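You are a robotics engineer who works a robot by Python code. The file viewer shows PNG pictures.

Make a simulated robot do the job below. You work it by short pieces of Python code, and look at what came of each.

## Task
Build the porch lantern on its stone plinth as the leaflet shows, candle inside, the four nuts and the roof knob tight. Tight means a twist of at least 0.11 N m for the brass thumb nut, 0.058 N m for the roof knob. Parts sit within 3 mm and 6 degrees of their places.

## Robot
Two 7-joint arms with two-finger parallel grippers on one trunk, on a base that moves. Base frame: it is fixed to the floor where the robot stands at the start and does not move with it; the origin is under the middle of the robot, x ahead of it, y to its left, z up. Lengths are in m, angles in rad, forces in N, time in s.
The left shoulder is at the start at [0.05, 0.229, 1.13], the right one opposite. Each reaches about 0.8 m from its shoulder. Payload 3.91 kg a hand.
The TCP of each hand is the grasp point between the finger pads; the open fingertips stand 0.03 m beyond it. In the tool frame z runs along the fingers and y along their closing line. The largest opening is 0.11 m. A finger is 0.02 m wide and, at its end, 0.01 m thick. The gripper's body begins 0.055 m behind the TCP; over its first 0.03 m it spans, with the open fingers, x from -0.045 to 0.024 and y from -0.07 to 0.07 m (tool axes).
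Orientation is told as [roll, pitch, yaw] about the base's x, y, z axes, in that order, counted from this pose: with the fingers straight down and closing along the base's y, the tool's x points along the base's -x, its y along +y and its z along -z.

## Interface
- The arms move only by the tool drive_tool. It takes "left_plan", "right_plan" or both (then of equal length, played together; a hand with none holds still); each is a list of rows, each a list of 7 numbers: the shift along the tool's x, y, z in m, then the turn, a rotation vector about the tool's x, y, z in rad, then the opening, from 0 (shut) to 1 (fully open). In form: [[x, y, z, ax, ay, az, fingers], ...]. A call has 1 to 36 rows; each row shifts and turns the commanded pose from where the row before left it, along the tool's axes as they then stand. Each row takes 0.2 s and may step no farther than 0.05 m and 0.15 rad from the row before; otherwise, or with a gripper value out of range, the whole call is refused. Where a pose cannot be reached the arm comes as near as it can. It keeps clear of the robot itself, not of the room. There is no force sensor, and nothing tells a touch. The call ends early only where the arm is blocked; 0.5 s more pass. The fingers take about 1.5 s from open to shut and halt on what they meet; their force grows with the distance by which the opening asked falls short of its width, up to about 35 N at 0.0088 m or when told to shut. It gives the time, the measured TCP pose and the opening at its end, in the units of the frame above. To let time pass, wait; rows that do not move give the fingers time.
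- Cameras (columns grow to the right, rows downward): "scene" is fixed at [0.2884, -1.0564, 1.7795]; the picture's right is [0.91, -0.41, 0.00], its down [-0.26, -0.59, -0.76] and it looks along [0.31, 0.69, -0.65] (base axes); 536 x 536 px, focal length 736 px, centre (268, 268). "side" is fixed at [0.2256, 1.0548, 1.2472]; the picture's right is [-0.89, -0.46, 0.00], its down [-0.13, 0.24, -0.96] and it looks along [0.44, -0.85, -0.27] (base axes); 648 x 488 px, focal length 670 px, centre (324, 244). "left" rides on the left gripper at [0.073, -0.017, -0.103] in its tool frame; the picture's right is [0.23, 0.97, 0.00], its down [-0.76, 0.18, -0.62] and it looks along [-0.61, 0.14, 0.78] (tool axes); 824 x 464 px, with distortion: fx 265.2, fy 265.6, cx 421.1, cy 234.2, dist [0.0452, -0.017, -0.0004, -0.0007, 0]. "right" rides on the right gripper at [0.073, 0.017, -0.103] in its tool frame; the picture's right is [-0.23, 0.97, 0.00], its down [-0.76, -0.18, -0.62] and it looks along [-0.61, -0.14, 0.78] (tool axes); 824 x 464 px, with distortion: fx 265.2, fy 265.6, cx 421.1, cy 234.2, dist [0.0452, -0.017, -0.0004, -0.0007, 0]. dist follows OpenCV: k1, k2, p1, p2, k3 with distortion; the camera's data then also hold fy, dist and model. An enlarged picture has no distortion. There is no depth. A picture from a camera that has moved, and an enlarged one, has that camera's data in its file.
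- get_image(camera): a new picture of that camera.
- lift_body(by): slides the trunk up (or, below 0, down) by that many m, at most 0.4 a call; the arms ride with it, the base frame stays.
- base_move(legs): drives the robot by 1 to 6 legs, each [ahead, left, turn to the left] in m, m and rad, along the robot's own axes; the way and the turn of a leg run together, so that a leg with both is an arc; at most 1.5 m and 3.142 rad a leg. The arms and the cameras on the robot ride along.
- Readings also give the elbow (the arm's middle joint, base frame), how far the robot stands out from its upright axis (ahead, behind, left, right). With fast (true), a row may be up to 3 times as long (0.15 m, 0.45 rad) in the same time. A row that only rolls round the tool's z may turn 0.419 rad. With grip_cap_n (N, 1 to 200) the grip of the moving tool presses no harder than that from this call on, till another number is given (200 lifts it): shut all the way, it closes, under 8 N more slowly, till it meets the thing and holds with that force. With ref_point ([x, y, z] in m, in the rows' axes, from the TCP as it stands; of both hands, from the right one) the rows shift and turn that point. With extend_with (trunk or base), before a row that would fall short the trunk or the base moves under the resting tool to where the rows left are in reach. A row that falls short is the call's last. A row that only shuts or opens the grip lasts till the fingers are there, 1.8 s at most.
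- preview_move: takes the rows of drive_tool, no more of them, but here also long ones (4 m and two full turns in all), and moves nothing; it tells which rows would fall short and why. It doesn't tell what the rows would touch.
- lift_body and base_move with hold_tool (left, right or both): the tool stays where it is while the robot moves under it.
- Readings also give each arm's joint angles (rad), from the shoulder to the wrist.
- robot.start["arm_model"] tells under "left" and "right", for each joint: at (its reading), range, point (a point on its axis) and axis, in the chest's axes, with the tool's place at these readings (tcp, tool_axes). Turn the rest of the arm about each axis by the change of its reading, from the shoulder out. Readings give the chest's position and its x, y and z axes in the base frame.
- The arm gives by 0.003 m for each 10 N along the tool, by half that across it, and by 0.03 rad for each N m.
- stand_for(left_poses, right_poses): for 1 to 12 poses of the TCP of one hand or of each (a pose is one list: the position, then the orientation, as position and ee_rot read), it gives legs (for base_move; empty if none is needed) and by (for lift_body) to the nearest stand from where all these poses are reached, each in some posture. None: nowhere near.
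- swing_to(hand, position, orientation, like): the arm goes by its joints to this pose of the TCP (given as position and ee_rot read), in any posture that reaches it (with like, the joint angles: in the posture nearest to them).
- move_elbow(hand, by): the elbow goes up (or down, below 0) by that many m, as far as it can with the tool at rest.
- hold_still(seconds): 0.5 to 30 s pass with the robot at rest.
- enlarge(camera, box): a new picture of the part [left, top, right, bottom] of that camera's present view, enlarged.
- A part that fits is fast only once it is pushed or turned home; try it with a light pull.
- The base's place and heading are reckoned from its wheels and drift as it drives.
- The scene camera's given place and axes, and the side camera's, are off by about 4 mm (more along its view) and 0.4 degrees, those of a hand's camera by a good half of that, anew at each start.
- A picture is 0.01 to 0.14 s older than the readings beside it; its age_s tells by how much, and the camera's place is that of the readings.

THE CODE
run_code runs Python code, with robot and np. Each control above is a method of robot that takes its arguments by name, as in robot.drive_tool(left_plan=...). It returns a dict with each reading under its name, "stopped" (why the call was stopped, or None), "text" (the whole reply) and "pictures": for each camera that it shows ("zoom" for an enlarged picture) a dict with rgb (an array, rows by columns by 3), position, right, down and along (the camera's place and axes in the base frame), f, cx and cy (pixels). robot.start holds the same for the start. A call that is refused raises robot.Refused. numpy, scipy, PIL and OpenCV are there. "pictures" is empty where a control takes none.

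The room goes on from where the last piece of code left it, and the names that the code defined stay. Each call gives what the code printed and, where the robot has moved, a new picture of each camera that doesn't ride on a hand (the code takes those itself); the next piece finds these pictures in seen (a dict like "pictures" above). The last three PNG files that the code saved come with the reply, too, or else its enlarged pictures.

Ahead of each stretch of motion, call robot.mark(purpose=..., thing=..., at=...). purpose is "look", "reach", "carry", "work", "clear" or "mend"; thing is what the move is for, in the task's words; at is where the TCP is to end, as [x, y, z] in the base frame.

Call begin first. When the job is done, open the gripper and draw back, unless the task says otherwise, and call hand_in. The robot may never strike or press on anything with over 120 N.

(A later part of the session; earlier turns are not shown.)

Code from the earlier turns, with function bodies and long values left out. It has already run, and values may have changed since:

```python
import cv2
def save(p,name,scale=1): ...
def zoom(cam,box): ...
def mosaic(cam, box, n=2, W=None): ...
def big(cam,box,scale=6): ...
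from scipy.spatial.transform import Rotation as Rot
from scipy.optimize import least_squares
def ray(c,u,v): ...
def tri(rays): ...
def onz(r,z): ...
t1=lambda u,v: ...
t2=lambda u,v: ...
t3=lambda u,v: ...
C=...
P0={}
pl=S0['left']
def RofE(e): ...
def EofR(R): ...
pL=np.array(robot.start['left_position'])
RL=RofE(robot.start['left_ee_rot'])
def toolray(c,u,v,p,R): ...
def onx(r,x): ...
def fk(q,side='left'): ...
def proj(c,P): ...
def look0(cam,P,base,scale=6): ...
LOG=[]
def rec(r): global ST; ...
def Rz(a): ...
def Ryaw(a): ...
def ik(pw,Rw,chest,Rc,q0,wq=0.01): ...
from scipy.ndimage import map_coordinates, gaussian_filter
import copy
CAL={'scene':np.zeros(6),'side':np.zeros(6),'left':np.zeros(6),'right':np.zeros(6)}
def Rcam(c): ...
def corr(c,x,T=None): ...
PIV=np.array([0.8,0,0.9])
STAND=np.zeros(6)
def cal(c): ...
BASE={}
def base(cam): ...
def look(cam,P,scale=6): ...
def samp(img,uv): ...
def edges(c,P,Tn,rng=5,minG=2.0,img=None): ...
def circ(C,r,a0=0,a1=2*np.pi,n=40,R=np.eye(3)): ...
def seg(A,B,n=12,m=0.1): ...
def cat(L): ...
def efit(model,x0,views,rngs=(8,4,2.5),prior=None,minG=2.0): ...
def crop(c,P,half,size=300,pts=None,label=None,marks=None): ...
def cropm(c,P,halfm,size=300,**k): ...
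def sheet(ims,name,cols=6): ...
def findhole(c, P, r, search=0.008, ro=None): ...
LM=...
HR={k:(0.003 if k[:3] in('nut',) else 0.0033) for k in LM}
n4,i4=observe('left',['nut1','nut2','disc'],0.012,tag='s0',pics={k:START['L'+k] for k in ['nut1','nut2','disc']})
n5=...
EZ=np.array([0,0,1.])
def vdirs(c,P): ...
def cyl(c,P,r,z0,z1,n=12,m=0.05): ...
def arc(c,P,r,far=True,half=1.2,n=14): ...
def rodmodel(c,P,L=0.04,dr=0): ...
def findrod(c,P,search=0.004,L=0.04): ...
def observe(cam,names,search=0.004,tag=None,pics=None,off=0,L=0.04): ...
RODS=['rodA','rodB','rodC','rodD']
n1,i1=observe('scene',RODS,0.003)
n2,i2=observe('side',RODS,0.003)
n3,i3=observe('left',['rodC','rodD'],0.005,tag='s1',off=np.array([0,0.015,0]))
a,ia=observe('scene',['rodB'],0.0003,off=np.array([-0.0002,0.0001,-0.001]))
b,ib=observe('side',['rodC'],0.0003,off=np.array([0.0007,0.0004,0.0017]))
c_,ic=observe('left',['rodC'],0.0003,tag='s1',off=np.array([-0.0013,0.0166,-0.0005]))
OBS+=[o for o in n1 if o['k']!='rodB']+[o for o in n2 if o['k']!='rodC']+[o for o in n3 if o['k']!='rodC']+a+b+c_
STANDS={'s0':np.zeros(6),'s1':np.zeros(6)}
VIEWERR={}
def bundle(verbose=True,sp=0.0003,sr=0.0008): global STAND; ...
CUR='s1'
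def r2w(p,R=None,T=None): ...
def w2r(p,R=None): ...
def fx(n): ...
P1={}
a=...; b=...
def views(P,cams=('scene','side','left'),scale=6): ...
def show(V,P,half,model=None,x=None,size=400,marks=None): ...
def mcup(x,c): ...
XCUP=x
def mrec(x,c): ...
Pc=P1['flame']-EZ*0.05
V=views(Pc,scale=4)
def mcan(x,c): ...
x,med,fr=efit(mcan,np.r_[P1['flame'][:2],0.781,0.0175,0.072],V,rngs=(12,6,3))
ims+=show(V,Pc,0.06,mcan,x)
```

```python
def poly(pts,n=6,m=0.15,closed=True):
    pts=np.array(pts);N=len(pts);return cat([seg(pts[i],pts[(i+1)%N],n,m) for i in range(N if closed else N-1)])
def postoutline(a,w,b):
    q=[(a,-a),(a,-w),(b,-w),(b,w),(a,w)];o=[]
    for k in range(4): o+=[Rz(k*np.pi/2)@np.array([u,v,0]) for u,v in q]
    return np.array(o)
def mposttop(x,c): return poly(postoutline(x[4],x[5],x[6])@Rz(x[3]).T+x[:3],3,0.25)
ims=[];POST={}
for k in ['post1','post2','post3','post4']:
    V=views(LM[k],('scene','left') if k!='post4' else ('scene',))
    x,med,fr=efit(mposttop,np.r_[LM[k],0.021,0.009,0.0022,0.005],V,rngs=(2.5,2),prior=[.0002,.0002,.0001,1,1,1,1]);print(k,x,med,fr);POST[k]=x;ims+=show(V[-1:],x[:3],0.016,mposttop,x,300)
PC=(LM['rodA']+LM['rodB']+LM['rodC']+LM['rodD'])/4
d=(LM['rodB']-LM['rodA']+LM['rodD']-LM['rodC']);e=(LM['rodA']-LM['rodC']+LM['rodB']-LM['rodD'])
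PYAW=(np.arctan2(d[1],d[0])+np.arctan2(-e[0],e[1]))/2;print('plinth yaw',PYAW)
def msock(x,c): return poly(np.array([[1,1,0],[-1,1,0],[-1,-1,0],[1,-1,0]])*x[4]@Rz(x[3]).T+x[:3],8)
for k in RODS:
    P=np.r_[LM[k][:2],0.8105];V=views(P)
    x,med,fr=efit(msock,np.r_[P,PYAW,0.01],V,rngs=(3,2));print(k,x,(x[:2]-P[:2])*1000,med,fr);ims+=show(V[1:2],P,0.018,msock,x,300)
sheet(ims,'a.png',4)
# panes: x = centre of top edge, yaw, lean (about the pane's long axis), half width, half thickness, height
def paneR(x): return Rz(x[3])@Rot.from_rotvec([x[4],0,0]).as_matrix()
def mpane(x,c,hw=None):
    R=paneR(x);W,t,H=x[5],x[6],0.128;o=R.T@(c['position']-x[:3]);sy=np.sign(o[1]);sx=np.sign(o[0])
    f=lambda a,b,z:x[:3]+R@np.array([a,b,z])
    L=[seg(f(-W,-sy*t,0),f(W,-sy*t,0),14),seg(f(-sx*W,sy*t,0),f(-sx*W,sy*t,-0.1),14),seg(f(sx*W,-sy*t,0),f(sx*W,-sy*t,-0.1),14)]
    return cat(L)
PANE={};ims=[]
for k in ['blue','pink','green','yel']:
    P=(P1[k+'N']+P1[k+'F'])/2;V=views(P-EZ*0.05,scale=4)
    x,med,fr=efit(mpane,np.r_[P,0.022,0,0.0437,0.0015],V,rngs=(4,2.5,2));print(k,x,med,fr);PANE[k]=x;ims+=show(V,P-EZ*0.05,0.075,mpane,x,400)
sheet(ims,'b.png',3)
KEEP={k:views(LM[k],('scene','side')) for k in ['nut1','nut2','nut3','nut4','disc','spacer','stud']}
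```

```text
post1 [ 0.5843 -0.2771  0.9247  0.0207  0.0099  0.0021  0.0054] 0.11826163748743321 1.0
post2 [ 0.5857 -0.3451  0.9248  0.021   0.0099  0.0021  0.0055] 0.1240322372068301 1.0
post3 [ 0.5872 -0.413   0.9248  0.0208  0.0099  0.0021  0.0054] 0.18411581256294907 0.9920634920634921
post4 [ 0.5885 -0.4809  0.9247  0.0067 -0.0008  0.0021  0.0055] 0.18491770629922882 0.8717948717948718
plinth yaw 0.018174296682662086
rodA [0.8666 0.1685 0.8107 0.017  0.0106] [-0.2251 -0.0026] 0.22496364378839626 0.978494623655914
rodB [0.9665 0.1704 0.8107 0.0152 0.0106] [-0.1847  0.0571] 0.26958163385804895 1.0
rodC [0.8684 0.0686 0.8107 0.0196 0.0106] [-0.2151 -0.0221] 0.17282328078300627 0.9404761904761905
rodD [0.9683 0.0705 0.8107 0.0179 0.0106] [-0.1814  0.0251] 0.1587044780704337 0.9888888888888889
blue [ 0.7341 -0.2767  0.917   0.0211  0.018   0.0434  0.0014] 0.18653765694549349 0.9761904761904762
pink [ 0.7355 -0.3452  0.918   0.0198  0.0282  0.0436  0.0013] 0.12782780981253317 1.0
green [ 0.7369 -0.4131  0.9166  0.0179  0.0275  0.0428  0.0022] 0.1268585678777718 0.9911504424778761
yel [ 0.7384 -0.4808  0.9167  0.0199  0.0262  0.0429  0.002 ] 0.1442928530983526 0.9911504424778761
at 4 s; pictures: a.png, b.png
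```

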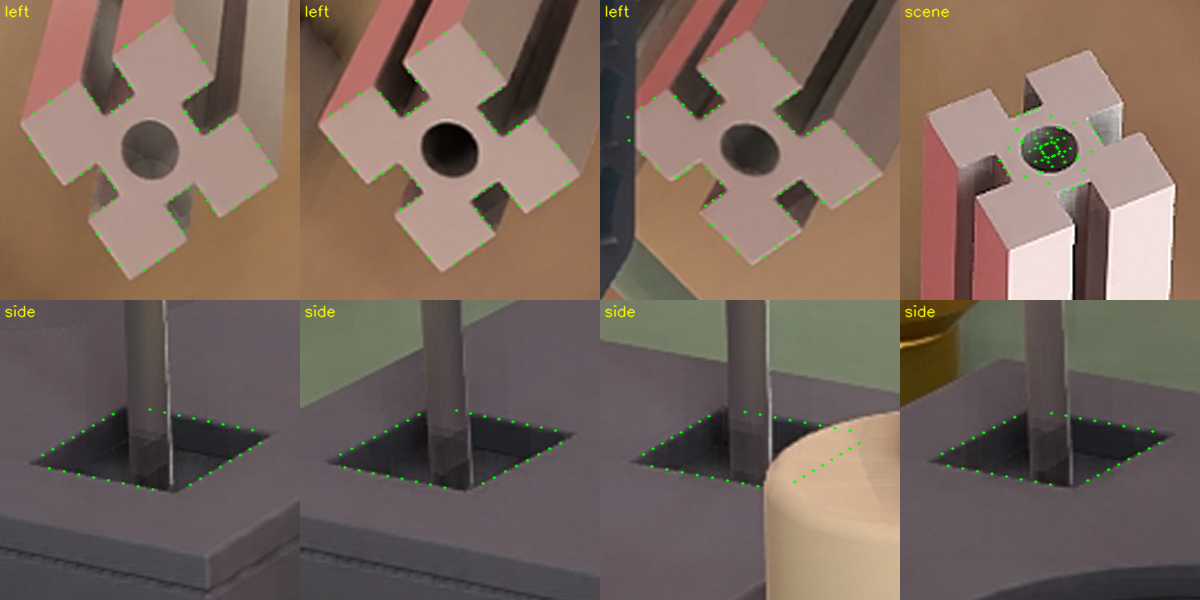

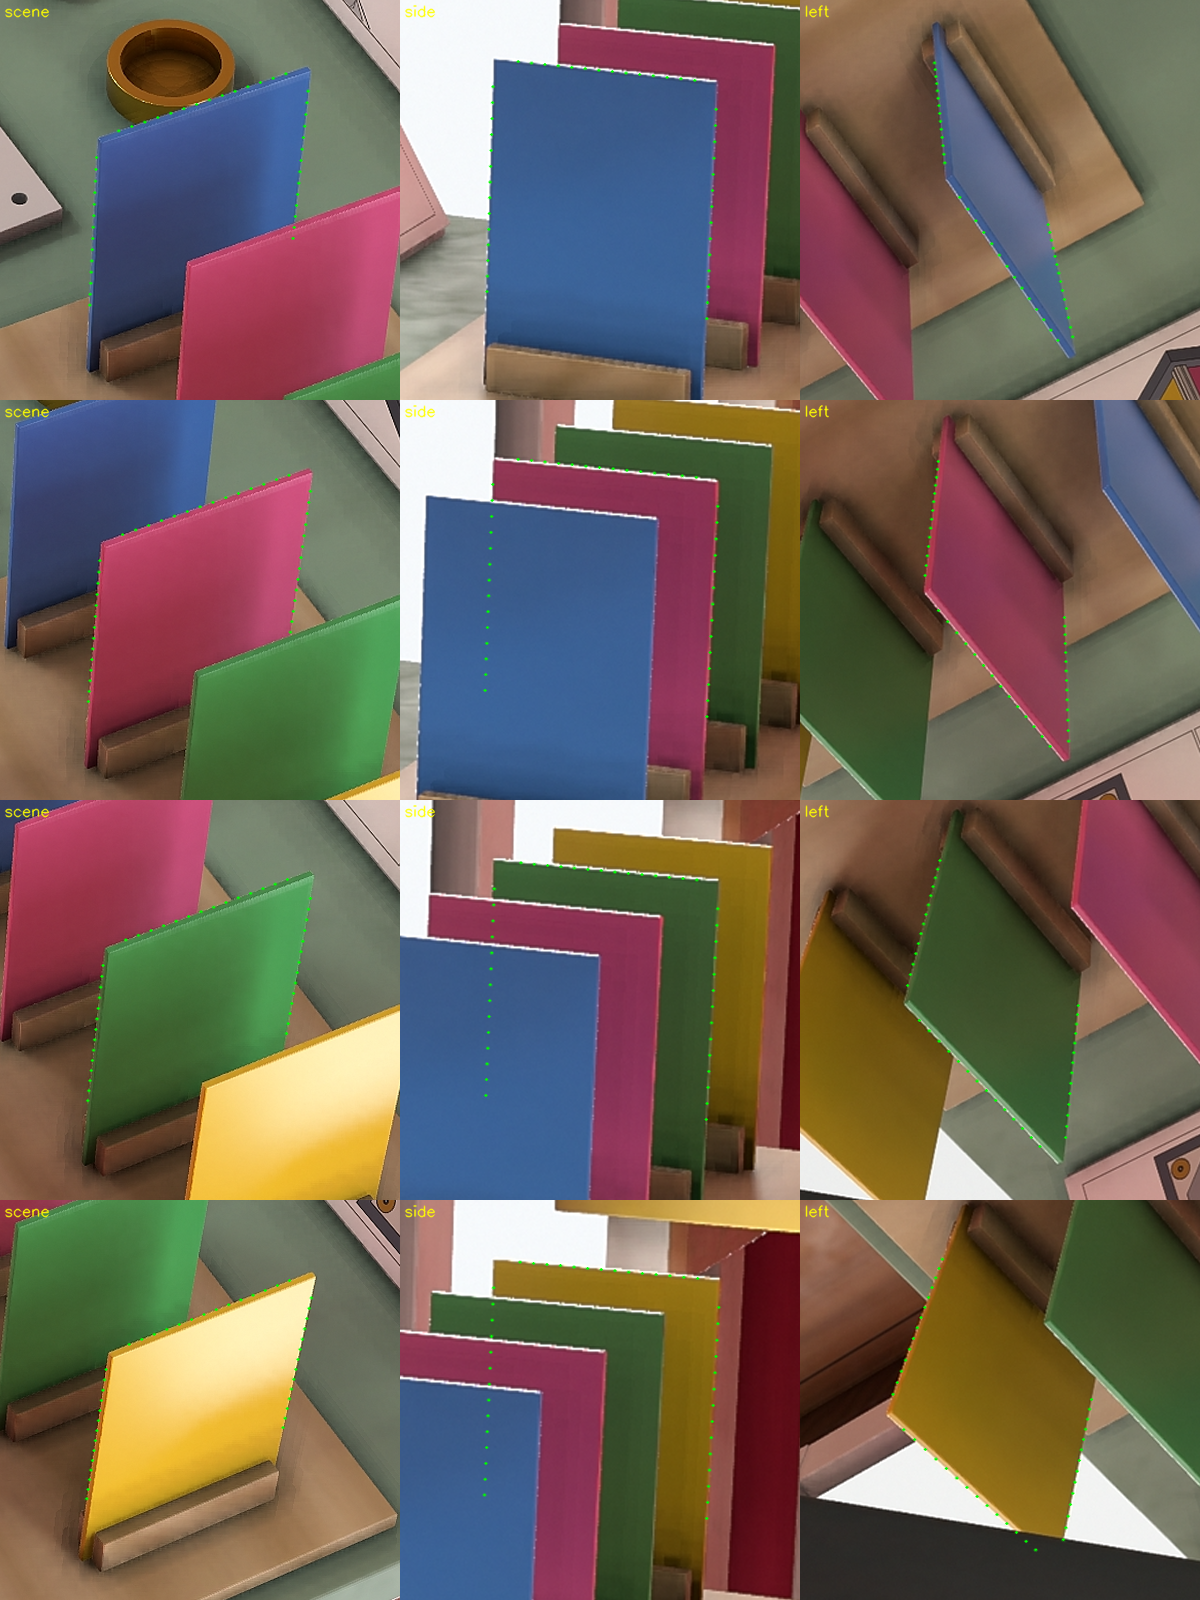

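```python
robot.mark(purpose='reach',thing='candle cup',at=[0.65,-0.275,1.18])
r=rec(robot.base_move(legs=[[0.083,0.021,0.0]]));print(r['text'])
CUR='s2';STANDS['s2']=STANDS['s1'].copy();STAND=STANDS['s2']
n,i=observe('left',['nut3','fh2','fh3','fh4','post1','post2','post3','post4'],0.008,tag='s2')
sheet(i,'a.png',8)
save(base('left'),'b.png',1.5)
```

```text
STOPPED stopped in leg 1: the robot was blocked (the scanner: something stands in the base's way); the commanded pose is now the measured one
clock: 8.6
left_position: [0.631, -0.2662, 1.1809]
left_ee_rot: [0.0, -0.002, -0.769]
left_grip_width: 0.1099
left_joint angles: [1.911, 0.773, -1.501, 1.974, -1.223, 1.752, -1.901]
left_elbow: [0.7397, 0.0072, 1.3096]
right_position: [0.3443, -0.5149, 1.1859]
right_ee_rot: [0.002, -0.001, -0.773]
right_grip_width: 0.1102
right_joint angles: [1.592, 0.932, -1.065, 2.103, -1.276, 2.009, -1.902]
right_elbow: [0.0985, -0.622, 1.2428]
trunk travel left (down, up): [-0.45, 0.053]
robot x, y, heading: [0.2454, -0.1135, -0.768]
stands out: [0.43, 0.295, 0.492, 0.536]
chest position: [0.244, -0.1116, 1.2289]
chest axes: [[0.7171, -0.697, 0.0], [0.697, 0.7171, 0.0], [0.0, 0.0, 1.0]]
stopped in leg 1: the robot was blocked (the scanner: something stands in the base's way); the commanded pose is now the measured one
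left nut3 [-1.82  1.05  0.  ] r 2.82 0.04 1.0
left fh2 [-1.86  0.94  0.  ] r 3.3 0.12 1.0
left fh3 [-1.83  0.98  0.  ] r 3.27 0.09 1.0
left fh4 [-1.69  0.97  0.  ] r 3.24 0.12 0.97
left post1 [-1.65  0.89  0.  ] r 3.05 0.14 1.0
left post2 [-1.58  0.97  0.  ] r 3.04 0.14 1.0
left post3 [-1.6   1.09  0.  ] r 3.04 0.11 1.0
left post4 [-1.52  1.12  0.  ] r 3.03 0.07 1.0
at 9 s; pictures: scene, side, a.png, b.png
```

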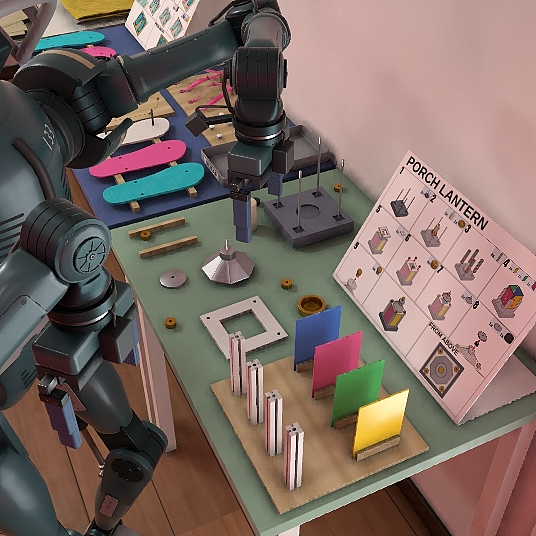

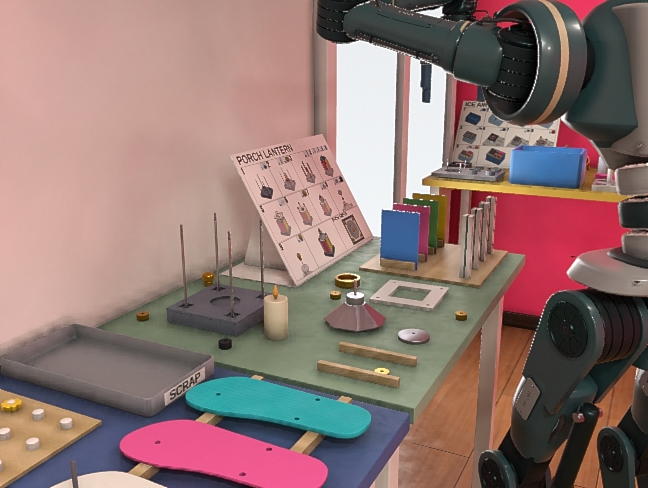

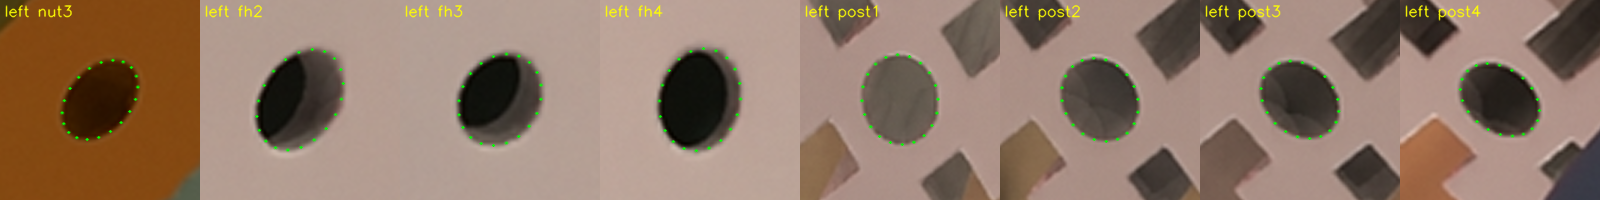

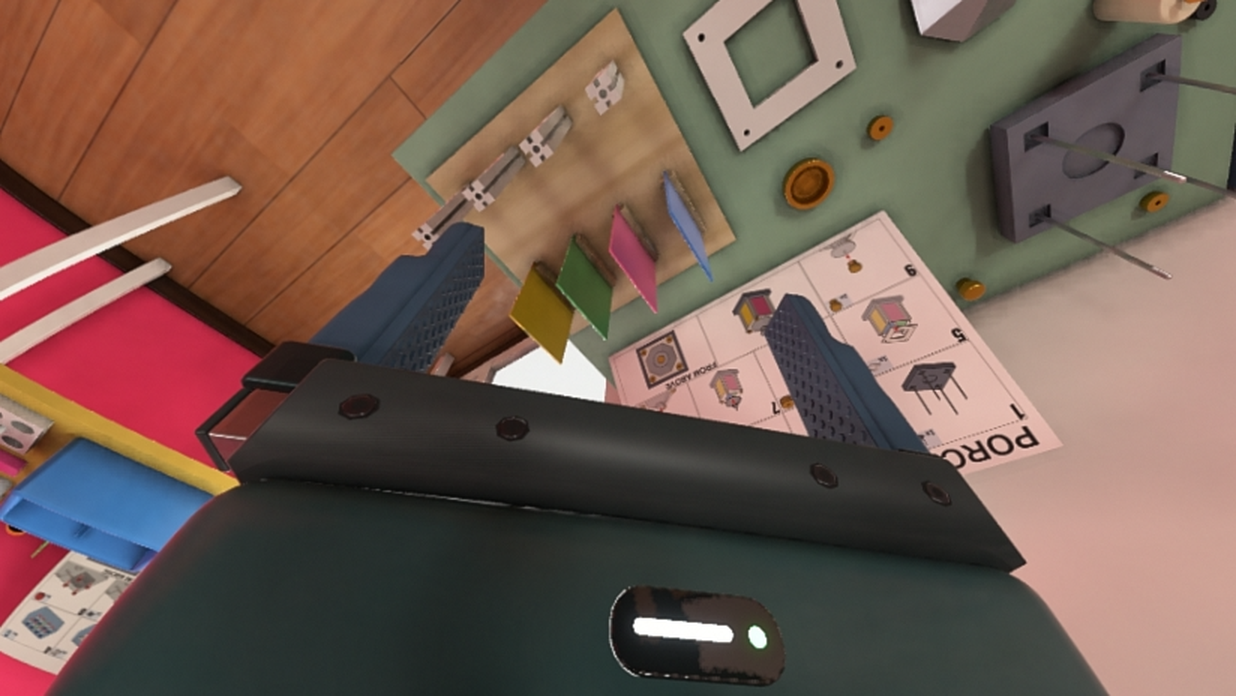

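```python
OBS+=n
n,i=observe('left',['nut4'],0.005,tag='s2');OBS+=n
n2,i2=observe('left',['rodC','rodD'],0.0012,tag='s2',off=np.array([-0.0018,0.001,0]));OBS+=n2
bundle()
def tcp():
    return r2w(ST['left_position'],RofE(ST['left_ee_rot']))
p,R=tcp();w=ST['left_grip_width']/2
def fingerbox(p,R,w,sg):
    L=[]
    f=lambda x,y,z:p+R@np.array([x,sg*y,z])
    for x in(-.01,.01):
        for y in(w,w+.01): L.append(seg(f(x,y,.03),f(x,y,.01),6,0))
        L.append(seg(f(x,w,.03),f(x,w+.01,.03),4,0))
    for y in(w,w+.01): L.append(seg(f(-.01,y,.03),f(.01,y,.03),8,0))
    return cat(L)[0]
ims=[]
for sg in(-1,1):
    Q=p+R@[0,sg*(w+0.004),0.02]
    for c in views(Q,scale=6)[:2]+views(Q,('left',),scale=5): ims.append(cropm(c,Q,0.022,500,pts=fingerbox(p,R,w,sg),label=c['name']))
sheet(ims,'a.png',3);sheet(i+i2,'b.png')
```

```text
left nut4 [-1.86  1.37  0.  ] r 2.8 0.03 1.0
left rodC [-1.96  1.15 -0.23] r -0.09 0.35 0.93
left rodD [-1.96  1.21 -0.11] r -0.05 0.12 0.98
rms mm 0.033 worst [('scene', 1, 'rodB', array([-0.1 ,  0.12])), ('scene', 1, 'rodA', array([ 0.06, -0.1 ])), ('left', 1, 'rodD', array([-0.04,  0.09]))]
scene [-0.5  -0.61 -2.03 -0.62  2.74  3.47] +- [2.78 2.01 3.98 0.57 1.58 1.39]
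side [ 3.55  2.49  0.19  0.32 -3.94  0.05] +- [2.97 2.02 3.76 0.55 1.96 0.62]
left [-0.12  2.21 -0.7   3.75 -1.49 -1.67] +- [1.66 1.7  1.86 1.09 1.58 1.71]
right [ 0.14 -0.79  1.51  0.94 -2.63  0.99] +- [1.67 1.77 1.95 3.22 2.47 1.81]
s0 [ 0.02  0.01 -0.   -0.01 -0.01 -0.03]
s1 [  2.66 -16.17  -0.04   0.11   0.03 -28.06]
s2 [  4.51 -17.15   0.06  -0.08   0.07 -28.76]
('left', -1) [ 0.    0.03  0.   -0.1   0.01 -0.07]
('left', 1) [-0.   -0.03  0.04  0.25  0.06  0.07]
('left', 2) [-0.    0.04 -0.04 -0.   -0.12 -0.07]
('right', -1) [ 0.   -0.01  0.01  0.04 -0.1   0.04]
disc [0.576  0.0547 0.791 ]
fh1 [ 0.6001 -0.086   0.7899]
fh2 [ 0.6997 -0.0799  0.7899]
fh3 [ 0.7057 -0.1795  0.7898]
fh4 [ 0.6061 -0.1856  0.7899]
nut1 [0.567  0.2138 0.793 ]
nut2 [ 0.5302 -0.0669  0.793 ]
nut3 [ 0.7803 -0.0573  0.793 ]
nut4 [1.0408 0.2025 0.793 ]
post1 [ 0.5842 -0.277   0.9248]
post2 [ 0.5856 -0.3449  0.9248]
post3 [ 0.5871 -0.4128  0.9248]
post4 [ 0.5885 -0.4807  0.9248]
rodA [0.8666 0.1684 0.9611]
rodB [0.9664 0.1702 0.9612]
rodC [0.8684 0.0686 0.9611]
rodD [0.9682 0.0704 0.9611]
spacer [0.8372 0.2318 0.793 ]
pitch 0.09980850167243337
at 9 s; pictures: a.png, b.png
```

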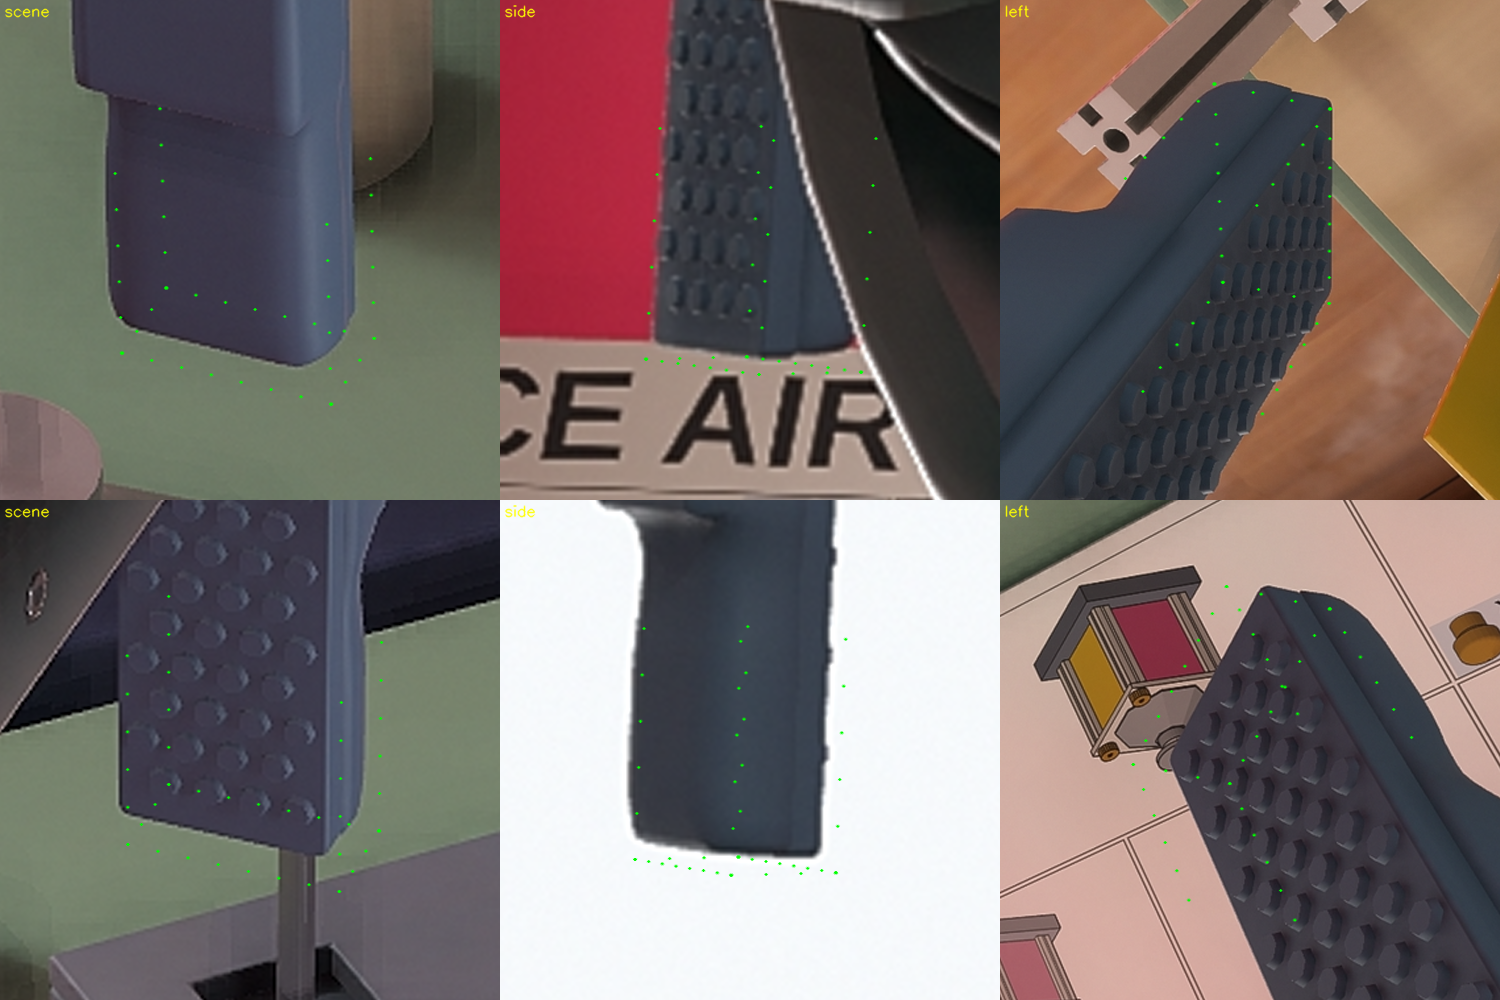

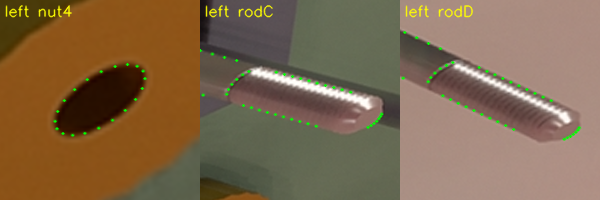

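```python
def uncrop(c,P,halfm,size,xy):
    half=halfm*c['f']/((np.array(P)-c['position'])@c['along']);return proj(c,P)[0]+(np.array(xy,float)+.5-size/2)*2*half/size
TOBS=[]
man={(-1,'left'):[(1,(333,98)),(-1,(333,294))],(1,'left'):[(1,(263,84)),(-1,(168,259))],(1,'scene'):[(1,(119,312)),(-1,(329,356))],(-1,'side'):[(1,(265,357)),(-1,(152,342))],(1,'side'):[(1,(321,358))]}
for (sg,cam),lst in man.items():
    Q=p+R@[0,sg*(w+0.004),0.02];z=look(cam,Q,5 if cam=='left' else 6);c=cal(z)
    for sx,xy in lst:
        TOBS.append(dict(cam={a:b for a,b in z.items() if a not in('rgb','_s')},uv=uncrop(c,Q,0.022,500,xy),sx=sx,sg=sg,w=w,tag=CUR,log=len(LOG)-1))
MOUNTS=[(RL.T@(pl['position']-pL),RL.T@Rcam(pl))]
for (cam,n_),b in BASE.items():
    s=LOG[n_-1];R_=RofE(s['left_ee_rot']);MOUNTS.append((R_.T@(b['position']-s['left_position']),R_.T@Rcam(b)))
def mount():
    return np.mean([m[0] for m in MOUNTS],0),Rot.from_matrix(np.array([m[1] for m in MOUNTS])).mean().as_matrix()
print([m[0] for m in MOUNTS])
FING=np.array([0.01,0.0,0.03])
def toolfromcam(cam):
    mp,mR=mount();R=Rcam(cam)@mR.T;return cam['position']-R@mp,R
def bundle(verbose=True,sp=0.0003,sr=0.0008):
    global STAND,FING
    ks=sorted({o['k'] for o in OBS});tags=sorted({o['tag'] for o in OBS if o['tag']});vs=sorted({(o['cam']['name'],o['cam']['log']) for o in OBS if o['tag']}|{('left',o['log']) for o in TOBS})
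    cams=['scene','side','left','right']
    x0=np.concatenate([CAL[c] for c in cams]+[STANDS.get(t,np.zeros(6)) for t in tags]+[VIEWERR.get(v,np.zeros(6)) for v in vs]+[LM[k] for k in ks]+[FING])
    n1=24;n2=n1+6*len(tags);n3=n2+6*len(vs)
    Rn=np.array([Rcam(o['cam']) for o in OBS]);pn=np.array([o['cam']['position'] for o in OBS])
    xy=np.array([[(o['uv'][0]-o['cam']['cx'])/o['cam']['f'],(o['uv'][1]-o['cam']['cy'])/o['cam']['f']] for o in OBS])
    ic=np.array([cams.index(o['cam']['name']) for o in OBS]);it=np.array([tags.index(o['tag']) if o['tag'] else -1 for o in OBS]);iv=np.array([vs.index((o['cam']['name'],o['cam']['log'])) if o['tag'] else -1 for o in OBS]);ik_=np.array([ks.index(o['k']) for o in OBS])
    sg=np.array([0.0002 if o['k'][:3] in('rod','stu') else 0.0001 for o in OBS]);mp,mR=mount()
    TR=[Rcam(o['cam']) for o in TOBS];TB=[(BASE[('left',o['log']+1)]['position'],Rcam(BASE[('left',o['log']+1)])) for o in TOBS]
    def res(x,full=False):
        Cc=x[:24].reshape(4,6);Ts=np.vstack([x[n1:n2].reshape(-1,6),np.zeros(6)]);V=np.vstack([x[n2:n3].reshape(-1,6),np.zeros(6)]);X=x[n3:-3].reshape(-1,3);F=x[-3:]
        RC=Rot.from_rotvec(Cc[:,3:]).as_matrix();RV=Rot.from_rotvec(V[:,3:]).as_matrix();RT=Rot.from_rotvec(Ts[:,3:]).as_matrix()
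        p=pn+np.einsum('nij,nj->ni',Rn,V[iv][:,:3]);R=Rn@RV[iv];p=p+np.einsum('nij,nj->ni',R,Cc[ic][:,:3]);R=R@RC[ic]
        Q=RT[it];p=np.einsum('nij,nj->ni',Q,p-PIV)+PIV+Ts[it][:,:3];R=Q@R
        Y=np.einsum('nji,nj->ni',R,X[ik_]-p);e=(Y[:,:2]-xy*Y[:,2:])/np.sqrt(1+(xy**2).sum(1))[:,None]**.5
        et=[]
        for o,Rc_,(bp,bR) in zip(TOBS,TR,TB):
            c=o['cam'];j=cams.index(c['name']);Pt=np.array([o['sx']*F[0],o['sg']*(o['w']+F[1]),F[2]]);Pc=mR.T@(Pt-mp)
            if j==2: y=RC[2].T@(Pc-Cc[2,:3])
            else:
                v=vs.index(('left',o['log']));t=tags.index(o['tag']);Pw=bp+bR@(V[v,:3]+RV[v]@Pc);Pw=RT[t]@(Pw-PIV)+PIV+Ts[t,:3]
                y=RC[j].T@(Rc_.T@(Pw-c['position'])-Cc[j,:3])
            et.append(y[:2]-y[2]*(o['uv']-[c['cx'],c['cy']])/c['f'])
        et=np.array(et)
        if full: return e,et
        o=[(e/sg[:,None]).ravel(),et.ravel()/0.0002,(F-[0.01,0,0.03])/[.0005,.0005,.0003],(Cc[:2]/[.004,.004,.007,.007,.007,.007]).ravel(),(Cc[2:]/[.0022,.0022,.003,.004,.004,.004]).ravel(),(V[:-1]/([sp]*3+[sr]*3)).ravel()]
        for t,T in zip(tags,Ts): o.append(T/([.0003]*3+[.0005]*3 if t=='s0' else [.03,.03,.0003,.0005,.0005,.03]))
        D=dict(zip(ks,X))
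        for g in ['nut','fh','post','rod']:
            zz=np.array([D[k][2] for k in ks if k.startswith(g)]);o.append((zz-zz.mean())/0.00005)
        for q in [['rodA','rodB','rodD','rodC'],['fh1','fh2','fh3','fh4']]:
            o.append([(np.linalg.norm(D[q[i]]-D[q[i-1]])-np.linalg.norm(D[q[i-1]]-D[q[i-2]]))/0.00005 for i in range(4)]+[(np.linalg.norm(D[q[0]]-D[q[2]])-np.linalg.norm(D[q[1]]-D[q[3]]))/0.00005])
        o.append([(np.linalg.norm(D['rodA']-D['rodD'])-np.linalg.norm(D['fh1']-D['fh3']))/0.00005])
        o.append((X-x0[n3:-3].reshape(-1,3)).ravel()/0.05)
        if 'spacer' in D: o.append([(D['spacer'][2]-D['nut3'][2])/0.001])
        return np.concatenate(o)
    s=least_squares(res,x0,x_scale=1e-3,loss='soft_l1',f_scale=2.0,max_nfev=25);x=s.x
    sd_=np.sqrt(np.diag(np.linalg.inv(s.jac.T@s.jac)))
    for i,c in enumerate(cams): CAL[c]=x[6*i:6*i+6].copy()
    for i,t in enumerate(tags): STANDS[t]=x[n1+6*i:n1+6*i+6].copy()
    for i,v in enumerate(vs): VIEWERR[v]=x[n2+6*i:n2+6*i+6].copy()
    old={k:LM[k].copy() for k in ks}
    for i,k in enumerate(ks): LM[k]=x[n3+3*i:n3+3*i+3].copy()
    STAND=STANDS[CUR];FING=x[-3:].copy()
    e,et=res(x,True);e=e*1000
    print('rms mm',np.sqrt((e**2).mean()).round(3),'tool',np.sqrt((et**2).mean()*1e6).round(3),'worst',[(OBS[i]['cam']['name'],OBS[i]['cam']['log'],OBS[i]['k'],e[i].round(2)) for i in np.argsort(-abs(e).max(1))[:3]])
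    print('shift of landmarks',{k:((LM[k]-old[k])*1000).round(2) for k in ['rodB','post2','nut3']},'fing',FING*1000)
    if verbose:
        for i,c in enumerate(cams[:3]): print(c,(CAL[c]*1000).round(2),'+-',(sd_[6*i:6*i+6]*1000).round(2))
        for t in tags: print(t,(STANDS[t]*1000).round(2))
        for v in vs: print(v,(VIEWERR[v]*1000).round(2))
        print('pitch',np.linalg.norm(LM['rodA']-LM['rodB']))
LMOLD=copy.deepcopy(LM)
bundle()
```

```text
[array([ 0.0738, -0.017 , -0.1024]), array([ 0.0739, -0.0165, -0.1029]), array([ 0.0748, -0.0172, -0.1028])]
rms mm 0.034 tool 0.085 worst [('scene', 1, 'rodA', array([ 0.06, -0.13])), ('scene', 1, 'rodB', array([-0.1,  0.1])), ('side', 1, 'rodC', array([0.03, 0.09]))]
shift of landmarks {'rodB': array([ 0.06, -1.59, -0.94]), 'post2': array([ 0.56, -0.65, -0.88]), 'nut3': array([ 0.36, -1.18, -0.68])} fing [ 9.8465  0.7245 29.9636]
scene [-0.3   0.63  0.33 -0.57  3.2   3.41] +- [2.19 1.13 3.79 0.42 1.23 1.04]
side [ 3.74  2.62  3.75  0.05 -3.88  0.1 ] +- [1.87 0.88 2.74 0.48 1.49 0.49]
left [-2.03  1.87  0.98  3.5  -1.46 -1.46] +- [0.21 0.27 0.51 0.9  1.16 1.1 ]
s0 [ 0.02  0.02  0.   -0.01 -0.01 -0.04]
s1 [  3.69 -15.03  -0.05   0.1    0.03 -28.19]
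s2 [  5.46 -15.91   0.07  -0.14   0.11 -28.93]
('left', -1) [ 0.02  0.03 -0.02 -0.1   0.03 -0.07]
('left', 1) [-0.   -0.03  0.04  0.26  0.02  0.05]
('left', 2) [-0.    0.05 -0.06 -0.01 -0.24 -0.17]
('right', -1) [-0.   -0.01  0.03  0.03 -0.13  0.05]
pitch 0.09964038261460594
at 9 s; pictures: 266_zoom.png, 267_zoom.png, 268_zoom.png
```

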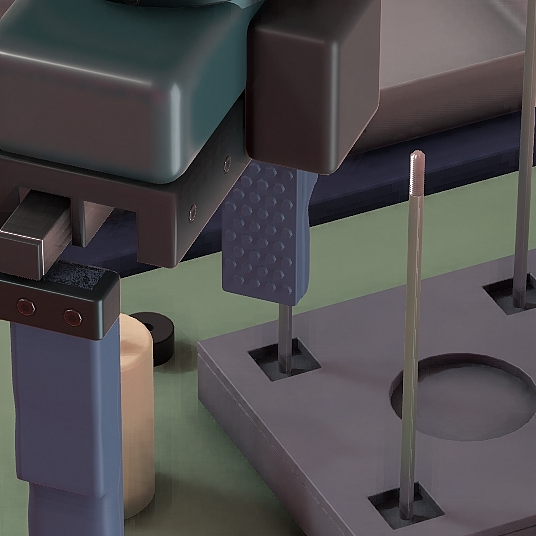

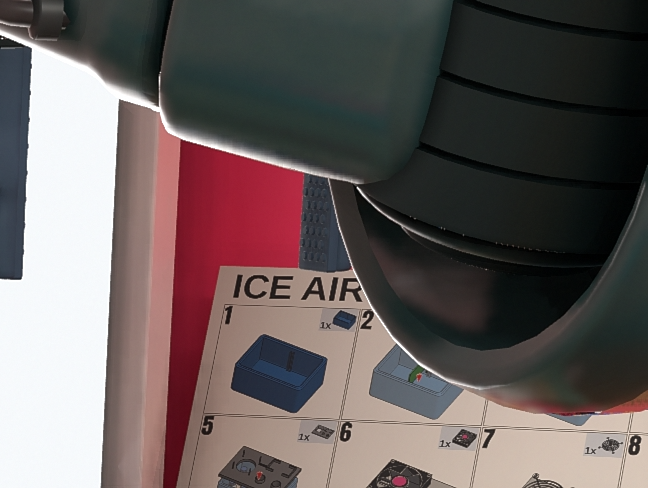

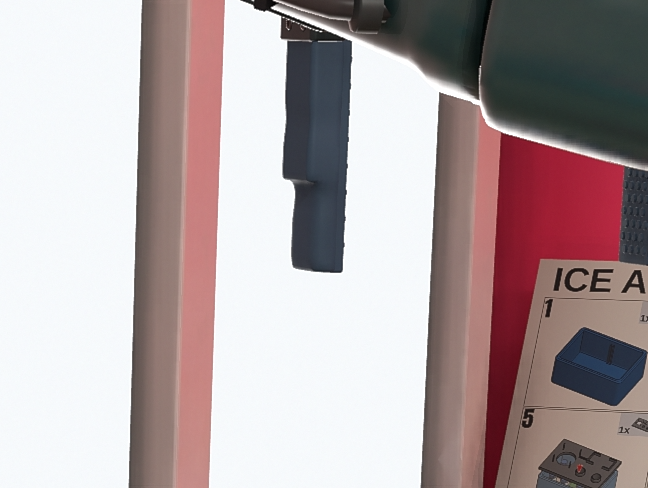

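```python
from scipy.spatial.transform import Slerp
def meas():
    # tool pose in the reading frame: from the camera's data (finer than the rounded readings)
    return toolfromcam(base('left'))
def tcp():
    return r2w(*meas())
CMD=[*meas(),0.11]
def W(p,R=None,g=None,v=0.04,r=0.03):
    if R is not None and np.isscalar(R): R=Ryaw(R)
    return dict(p=np.array(p,float),R=R,g=g,v=v,r=r)
def plan(wps,acc=0.012,K=0.28):
    p0,R0_=r2w(CMD[0],CMD[1]);P=[p0];Rs=[R0_];G=[CMD[2]];V=[0];RR=[0]
    for w in wps: P.append(w['p']);Rs.append(Rs[-1] if w['R'] is None else w['R']);G.append(G[-1] if w['g'] is None else w['g']);V.append(w['v']);RR.append(w['r'])
    n=len(P);rv=[Rot.from_matrix(Rs[i].T@Rs[i+1]).as_rotvec() for i in range(n-1)]
    Ls=[max(np.hypot(np.linalg.norm(P[i+1]-P[i]),K*np.linalg.norm(rv[i])),1e-6) for i in range(n-1)]
    at=lambda i,t:(P[i]+(P[i+1]-P[i])*t,Rs[i]@Rot.from_rotvec(rv[i]*t).as_matrix(),G[i]+(G[i+1]-G[i])*t)
    cut=[0]+[min(RR[i],Ls[i-1]*(0.5 if i>1 else 1),Ls[i]*(0.5 if i<n-2 else 1)) for i in range(1,n-1)]+[0]
    D=[]
    def mix(a,b,t): return (a[0]+(b[0]-a[0])*t,a[1]@Rot.from_rotvec(Rot.from_matrix(a[1].T@b[1]).as_rotvec()*t).as_matrix(),a[2]+(b[2]-a[2])*t)
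    for i in range(n-1):
        a,b=cut[i]/Ls[i],1-cut[i+1]/Ls[i]
        for t in np.linspace(a,b,max(int(Ls[i]*(b-a)/0.002),8),endpoint=False): D.append((*at(i,t),V[i+1]))
        if i<n-2 and cut[i+1]>0:
            A,B,C_=at(i,b),at(i,1),at(i+1,cut[i+1]/Ls[i+1])
            for t in np.linspace(0,1,20,endpoint=False): D.append((*mix(mix(A,B,t),mix(B,C_,t),t),V[i+1]+(V[i+2]-V[i+1])*t))
    D.append((*at(n-2,1),V[-1]))
    ds=np.array([np.hypot(np.linalg.norm(b[0]-a[0]),K*Rot.from_matrix(a[1].T@b[1]).magnitude()) for a,b in zip(D,D[1:])])+1e-9
    v=np.array([d[3] for d in D],float);v[0]=v[-1]=0
    for i in range(len(ds)): v[i+1]=min(v[i+1],np.sqrt(v[i]**2+2*acc*ds[i]))
    for i in range(len(ds)-1,-1,-1): v[i]=min(v[i],np.sqrt(v[i+1]**2+2*acc*ds[i]))
    T=np.r_[0,np.cumsum(2*ds/(v[1:]+v[:-1]+1e-12))];N=max(int(np.ceil(T[-1])),1);out=[]
    for t in np.linspace(0,T[-1],N+1)[1:]:
        i=min(np.searchsorted(T,t,'right')-1,len(ds)-1);out.append(mix(D[i],D[i+1],min((t-T[i])/(T[i+1]-T[i]),1)))
    return out
def torows(poses):
    p,R=CMD[0],CMD[1];rows=[]
    for pw,Rw,g in poses:
        q,Q=w2r(pw,Rw);rows.append([*(R.T@(q-p)),*Rot.from_matrix(R.T@Q).as_rotvec(),float(np.clip(g/0.11,0,1))]);p,R=q,Q
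    return [[float(x) for x in r] for r in rows]
def state(pr=True):
    b=base('left');R_=RofE(ST['left_ee_rot']);key=len(LOG)
    if key not in MKEYS: MKEYS.add(key);MOUNTS.append((R_.T@(b['position']-ST['left_position']),R_.T@Rcam(b)))
    p,R=tcp();pc,Rc=r2w(CMD[0],CMD[1])
    if pr: print('t',ST['clock'],'tcp',p,'rpy',EofR(R),'| off cmd mm',((p-pc)*1000).round(2),'mrad',(Rot.from_matrix(R@Rc.T).as_rotvec()*1000).round(1),'rd',((r2w(ST['left_position'])-p)*1000).round(1),'grip',ST['left_grip_width'],'q',ST['left_joint angles'].round(2),'chest z',ST['chest position'][2])
MKEYS={2,3}
def run(poses,pr=True,check=True,**kw):
    for i in range(0,len(poses),36):
        ch=poses[i:i+36];rows=torows(ch)
        if check:
            t=robot.preview_move(left_plan=rows,**({'fast':True} if False else {}))
            if i==0 and pr==2: print(t['text'])
            if 'short' in t['text'] and 'no row' not in t['text'].lower() and 'none' not in t['text'].lower(): print('PREVIEW',t['text']);raise RuntimeError('preview')
        r=rec(robot.drive_tool(left_plan=rows,**kw))
        CMD[0],CMD[1]=w2r(ch[-1][0],ch[-1][1]);CMD[2]=ch[-1][2]
        if r['stopped']:
            CMD[0],CMD[1]=meas();state();raise RuntimeError(r['stopped'])
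    state(pr)
def go(*wps,acc=0.012,**kw): run(plan(wps,acc),**kw)
def mark(purpose,thing,at): robot.mark(purpose=purpose,thing=thing,at=[float(x) for x in w2r(at)])
state()
V=views(XCUP[:3],scale=5);XCUP,med,fr=efit(mcup,XCUP,V,rngs=(6,3,2));print(XCUP,med,fr)
poses=plan([W([XCUP[0],XCUP[1],0.98],0.018,0.085,r=0.08),W([XCUP[0],XCUP[1],0.865],g=0.076)])
print(len(poses));t=robot.preview_move(left_plan=torows(poses));print(t)
```

```text
t 8.6 tcp [ 0.6282 -0.2767  1.1811] rpy [ 0.0003 -0.0012 -0.7978] | off cmd mm [0. 0. 0.] mrad [0. 0. 0.] rd [ 0.6 -0.3 -0.1] grip 0.1099 q [ 1.91  0.77 -1.5   1.97 -1.22  1.75 -1.9 ] chest z 1.2289
[ 0.7947 -0.1412  0.7972  0.0268  0.0213  0.0152] 0.22277363622859236 0.9635761589403974
16
{'stopped': None, 'text': 'every row is in reach', 'every row is in reach': '', 'pictures': {}}
at 9 s; pictures: scene, side, 269_zoom.png, 270_zoom.png, 271_zoom.png
```

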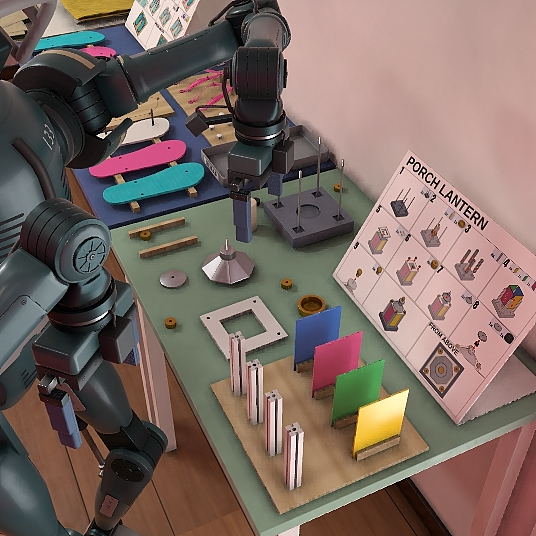

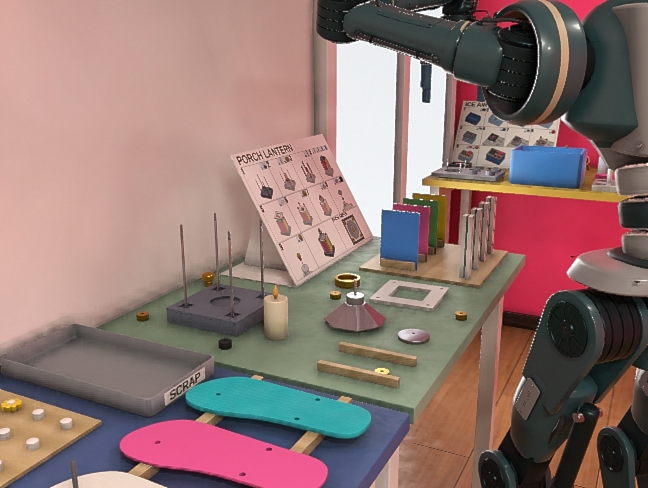

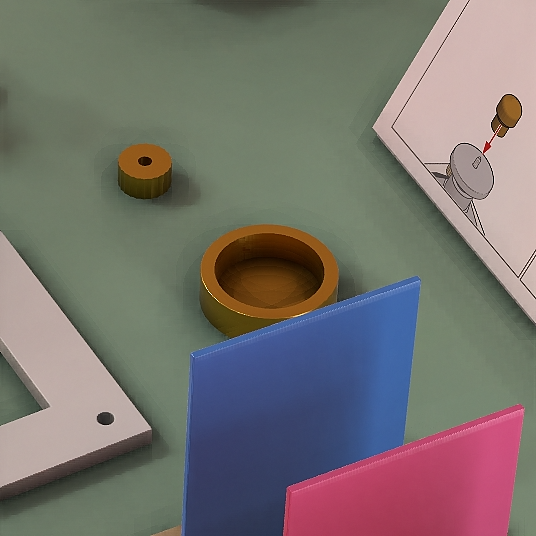

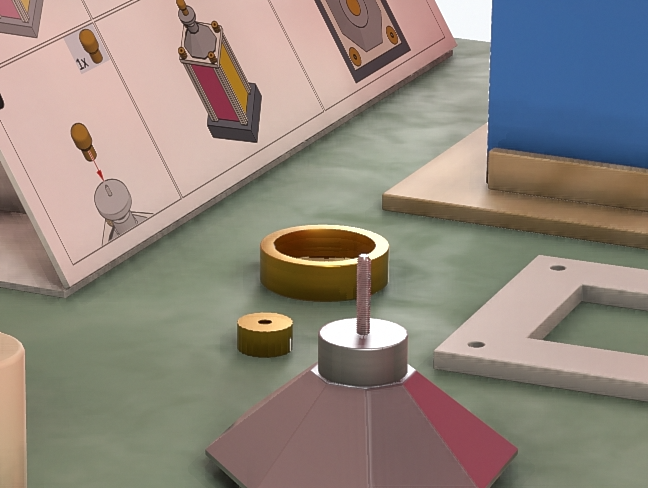

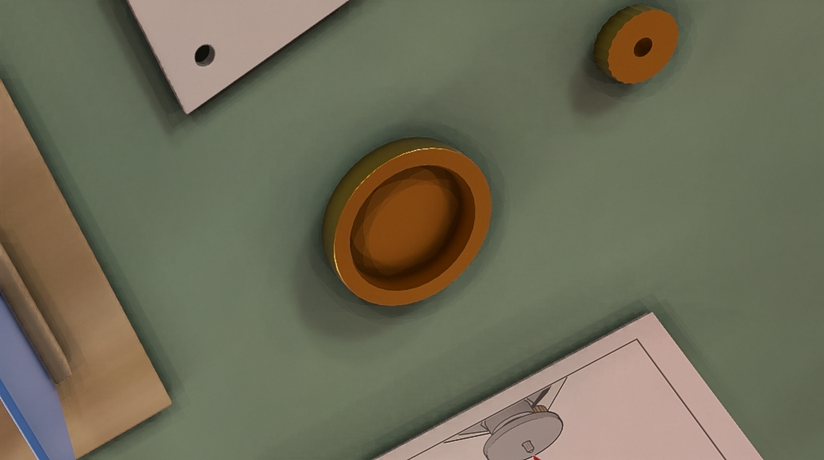

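```python
def run(poses,pr=True,check=True,**kw):
    for i in range(0,len(poses),36):
        ch=poses[i:i+36];rows=torows(ch)
        if check:
            t=robot.preview_move(left_plan=rows)['text']
            if not t.startswith('every row is in reach'): print('PREVIEW',t);raise RuntimeError('preview')
        r=rec(robot.drive_tool(left_plan=rows,**kw))
        CMD[0],CMD[1]=w2r(ch[-1][0],ch[-1][1]);CMD[2]=ch[-1][2]
        if r['stopped']:
            CMD[0],CMD[1]=meas();state();raise RuntimeError(r['stopped'])
    state(pr)
mark('reach','candle cup',[XCUP[0],XCUP[1],0.818])
run(poses)
n,i=observe('left',['nut3','fh2','fh3'],0.004,tag='s2')
V=views(XCUP[:3],('left',),scale=2.5);x,med,fr=efit(lambda x,c:mcup(np.r_[x[:2],XCUP[2:]],c),XCUP[:2],V,rngs=(10,5,3));print((x-XCUP[:2])*1000,med,fr)
sheet(show(V,XCUP[:3],0.05,mcup,XCUP,600),'b.png')
if i: sheet(i,'a.png')
save(base('left'),'c.png')
```

```text
t 12.2 tcp [ 0.7946 -0.1406  0.8661] rpy [-0.0011  0.0048  0.0204] | off cmd mm [-0.09  0.63  1.07] mrad [-1.2  4.7  2.4] rd [ 0.2 -0.7 -1.5] grip 0.0767 q [ 1.36  1.2  -1.88  1.76 -1.75  1.09 -1.71] chest z 1.2291
left nut3 [-0.05  0.62  0.  ] r 2.85 0.03 1.0
left fh2 [0.34 0.51 0.  ] r 3.25 0.19 0.88
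[0.0096 0.9052] 0.41198403882330364 0.8058252427184466
at 12 s; pictures: scene, side, b.png, a.png, c.png
```

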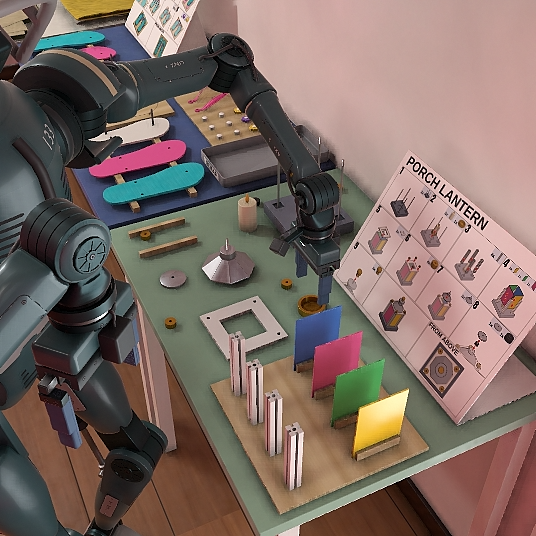

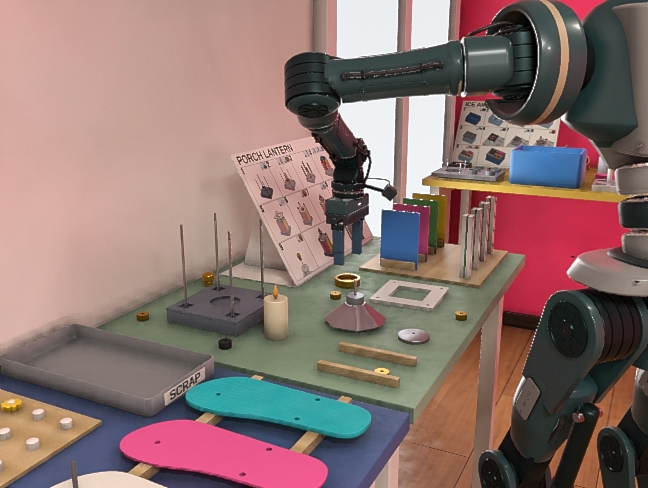

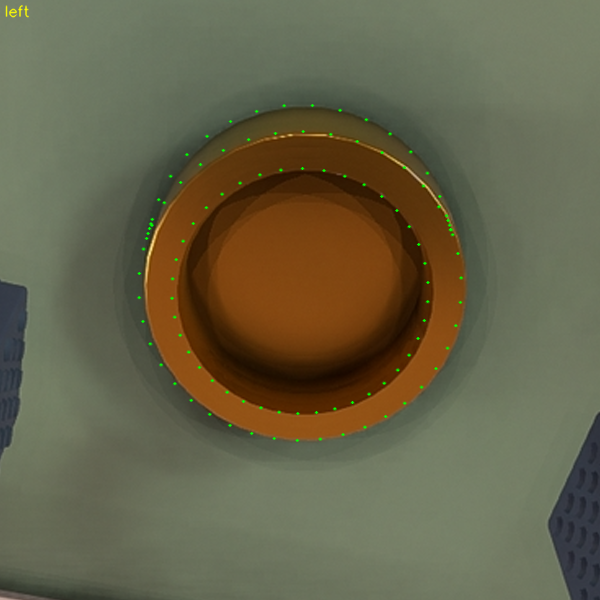

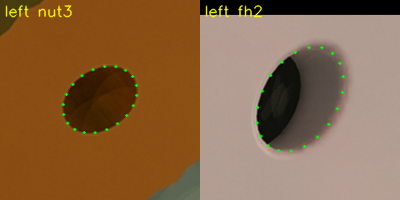

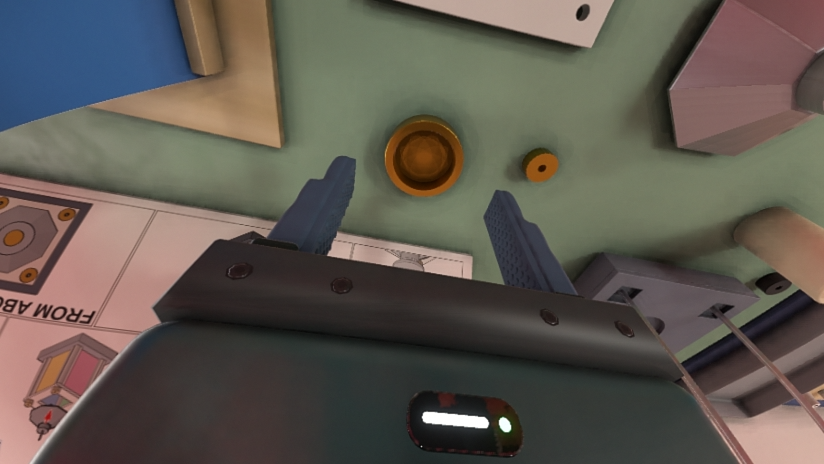

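```python
OBS+=[o for o in n if o['k']=='nut3']
n,i=observe('left',['fh2'],0.0005,tag='s2',off=np.array([0.0002,0.0009,0]));
n2,i2=observe('left',['spacer'],0.003,tag='s2')
p,R=tcp();w=CMD[2]/2;print(ST['left_grip_width'])
def padpts(p,R,w,sg):
    f=lambda x,z:p+R@np.array([x*FING[0],sg*(w+FING[1]),z])
    return cat([seg(f(-1,FING[2]),f(1,FING[2]),6,0),seg(f(-1,FING[2]),f(-1,0.01),6,0),seg(f(1,FING[2]),f(1,0.01),6,0)])
ims=[]
for sg in(-1,1):
    Q=p+R@[0,sg*(w+0.004),0.02]
    for c in views(Q,scale=6)[:2]+views(Q,('left',),scale=5): ims.append(cropm(c,Q,0.022,500,pts=padpts(p,R,w,sg)[0],label=c['name']))
sheet(ims,'a.png',3);sheet(i+i2,'b.png')
```

```text
left fh2 [0.33 0.49 0.  ] r 3.24 0.23 0.79
left spacer [-0.81  0.17  0.  ] r 2.9 0.12 1.0
0.0767
at 12 s; pictures: a.png, b.png
```

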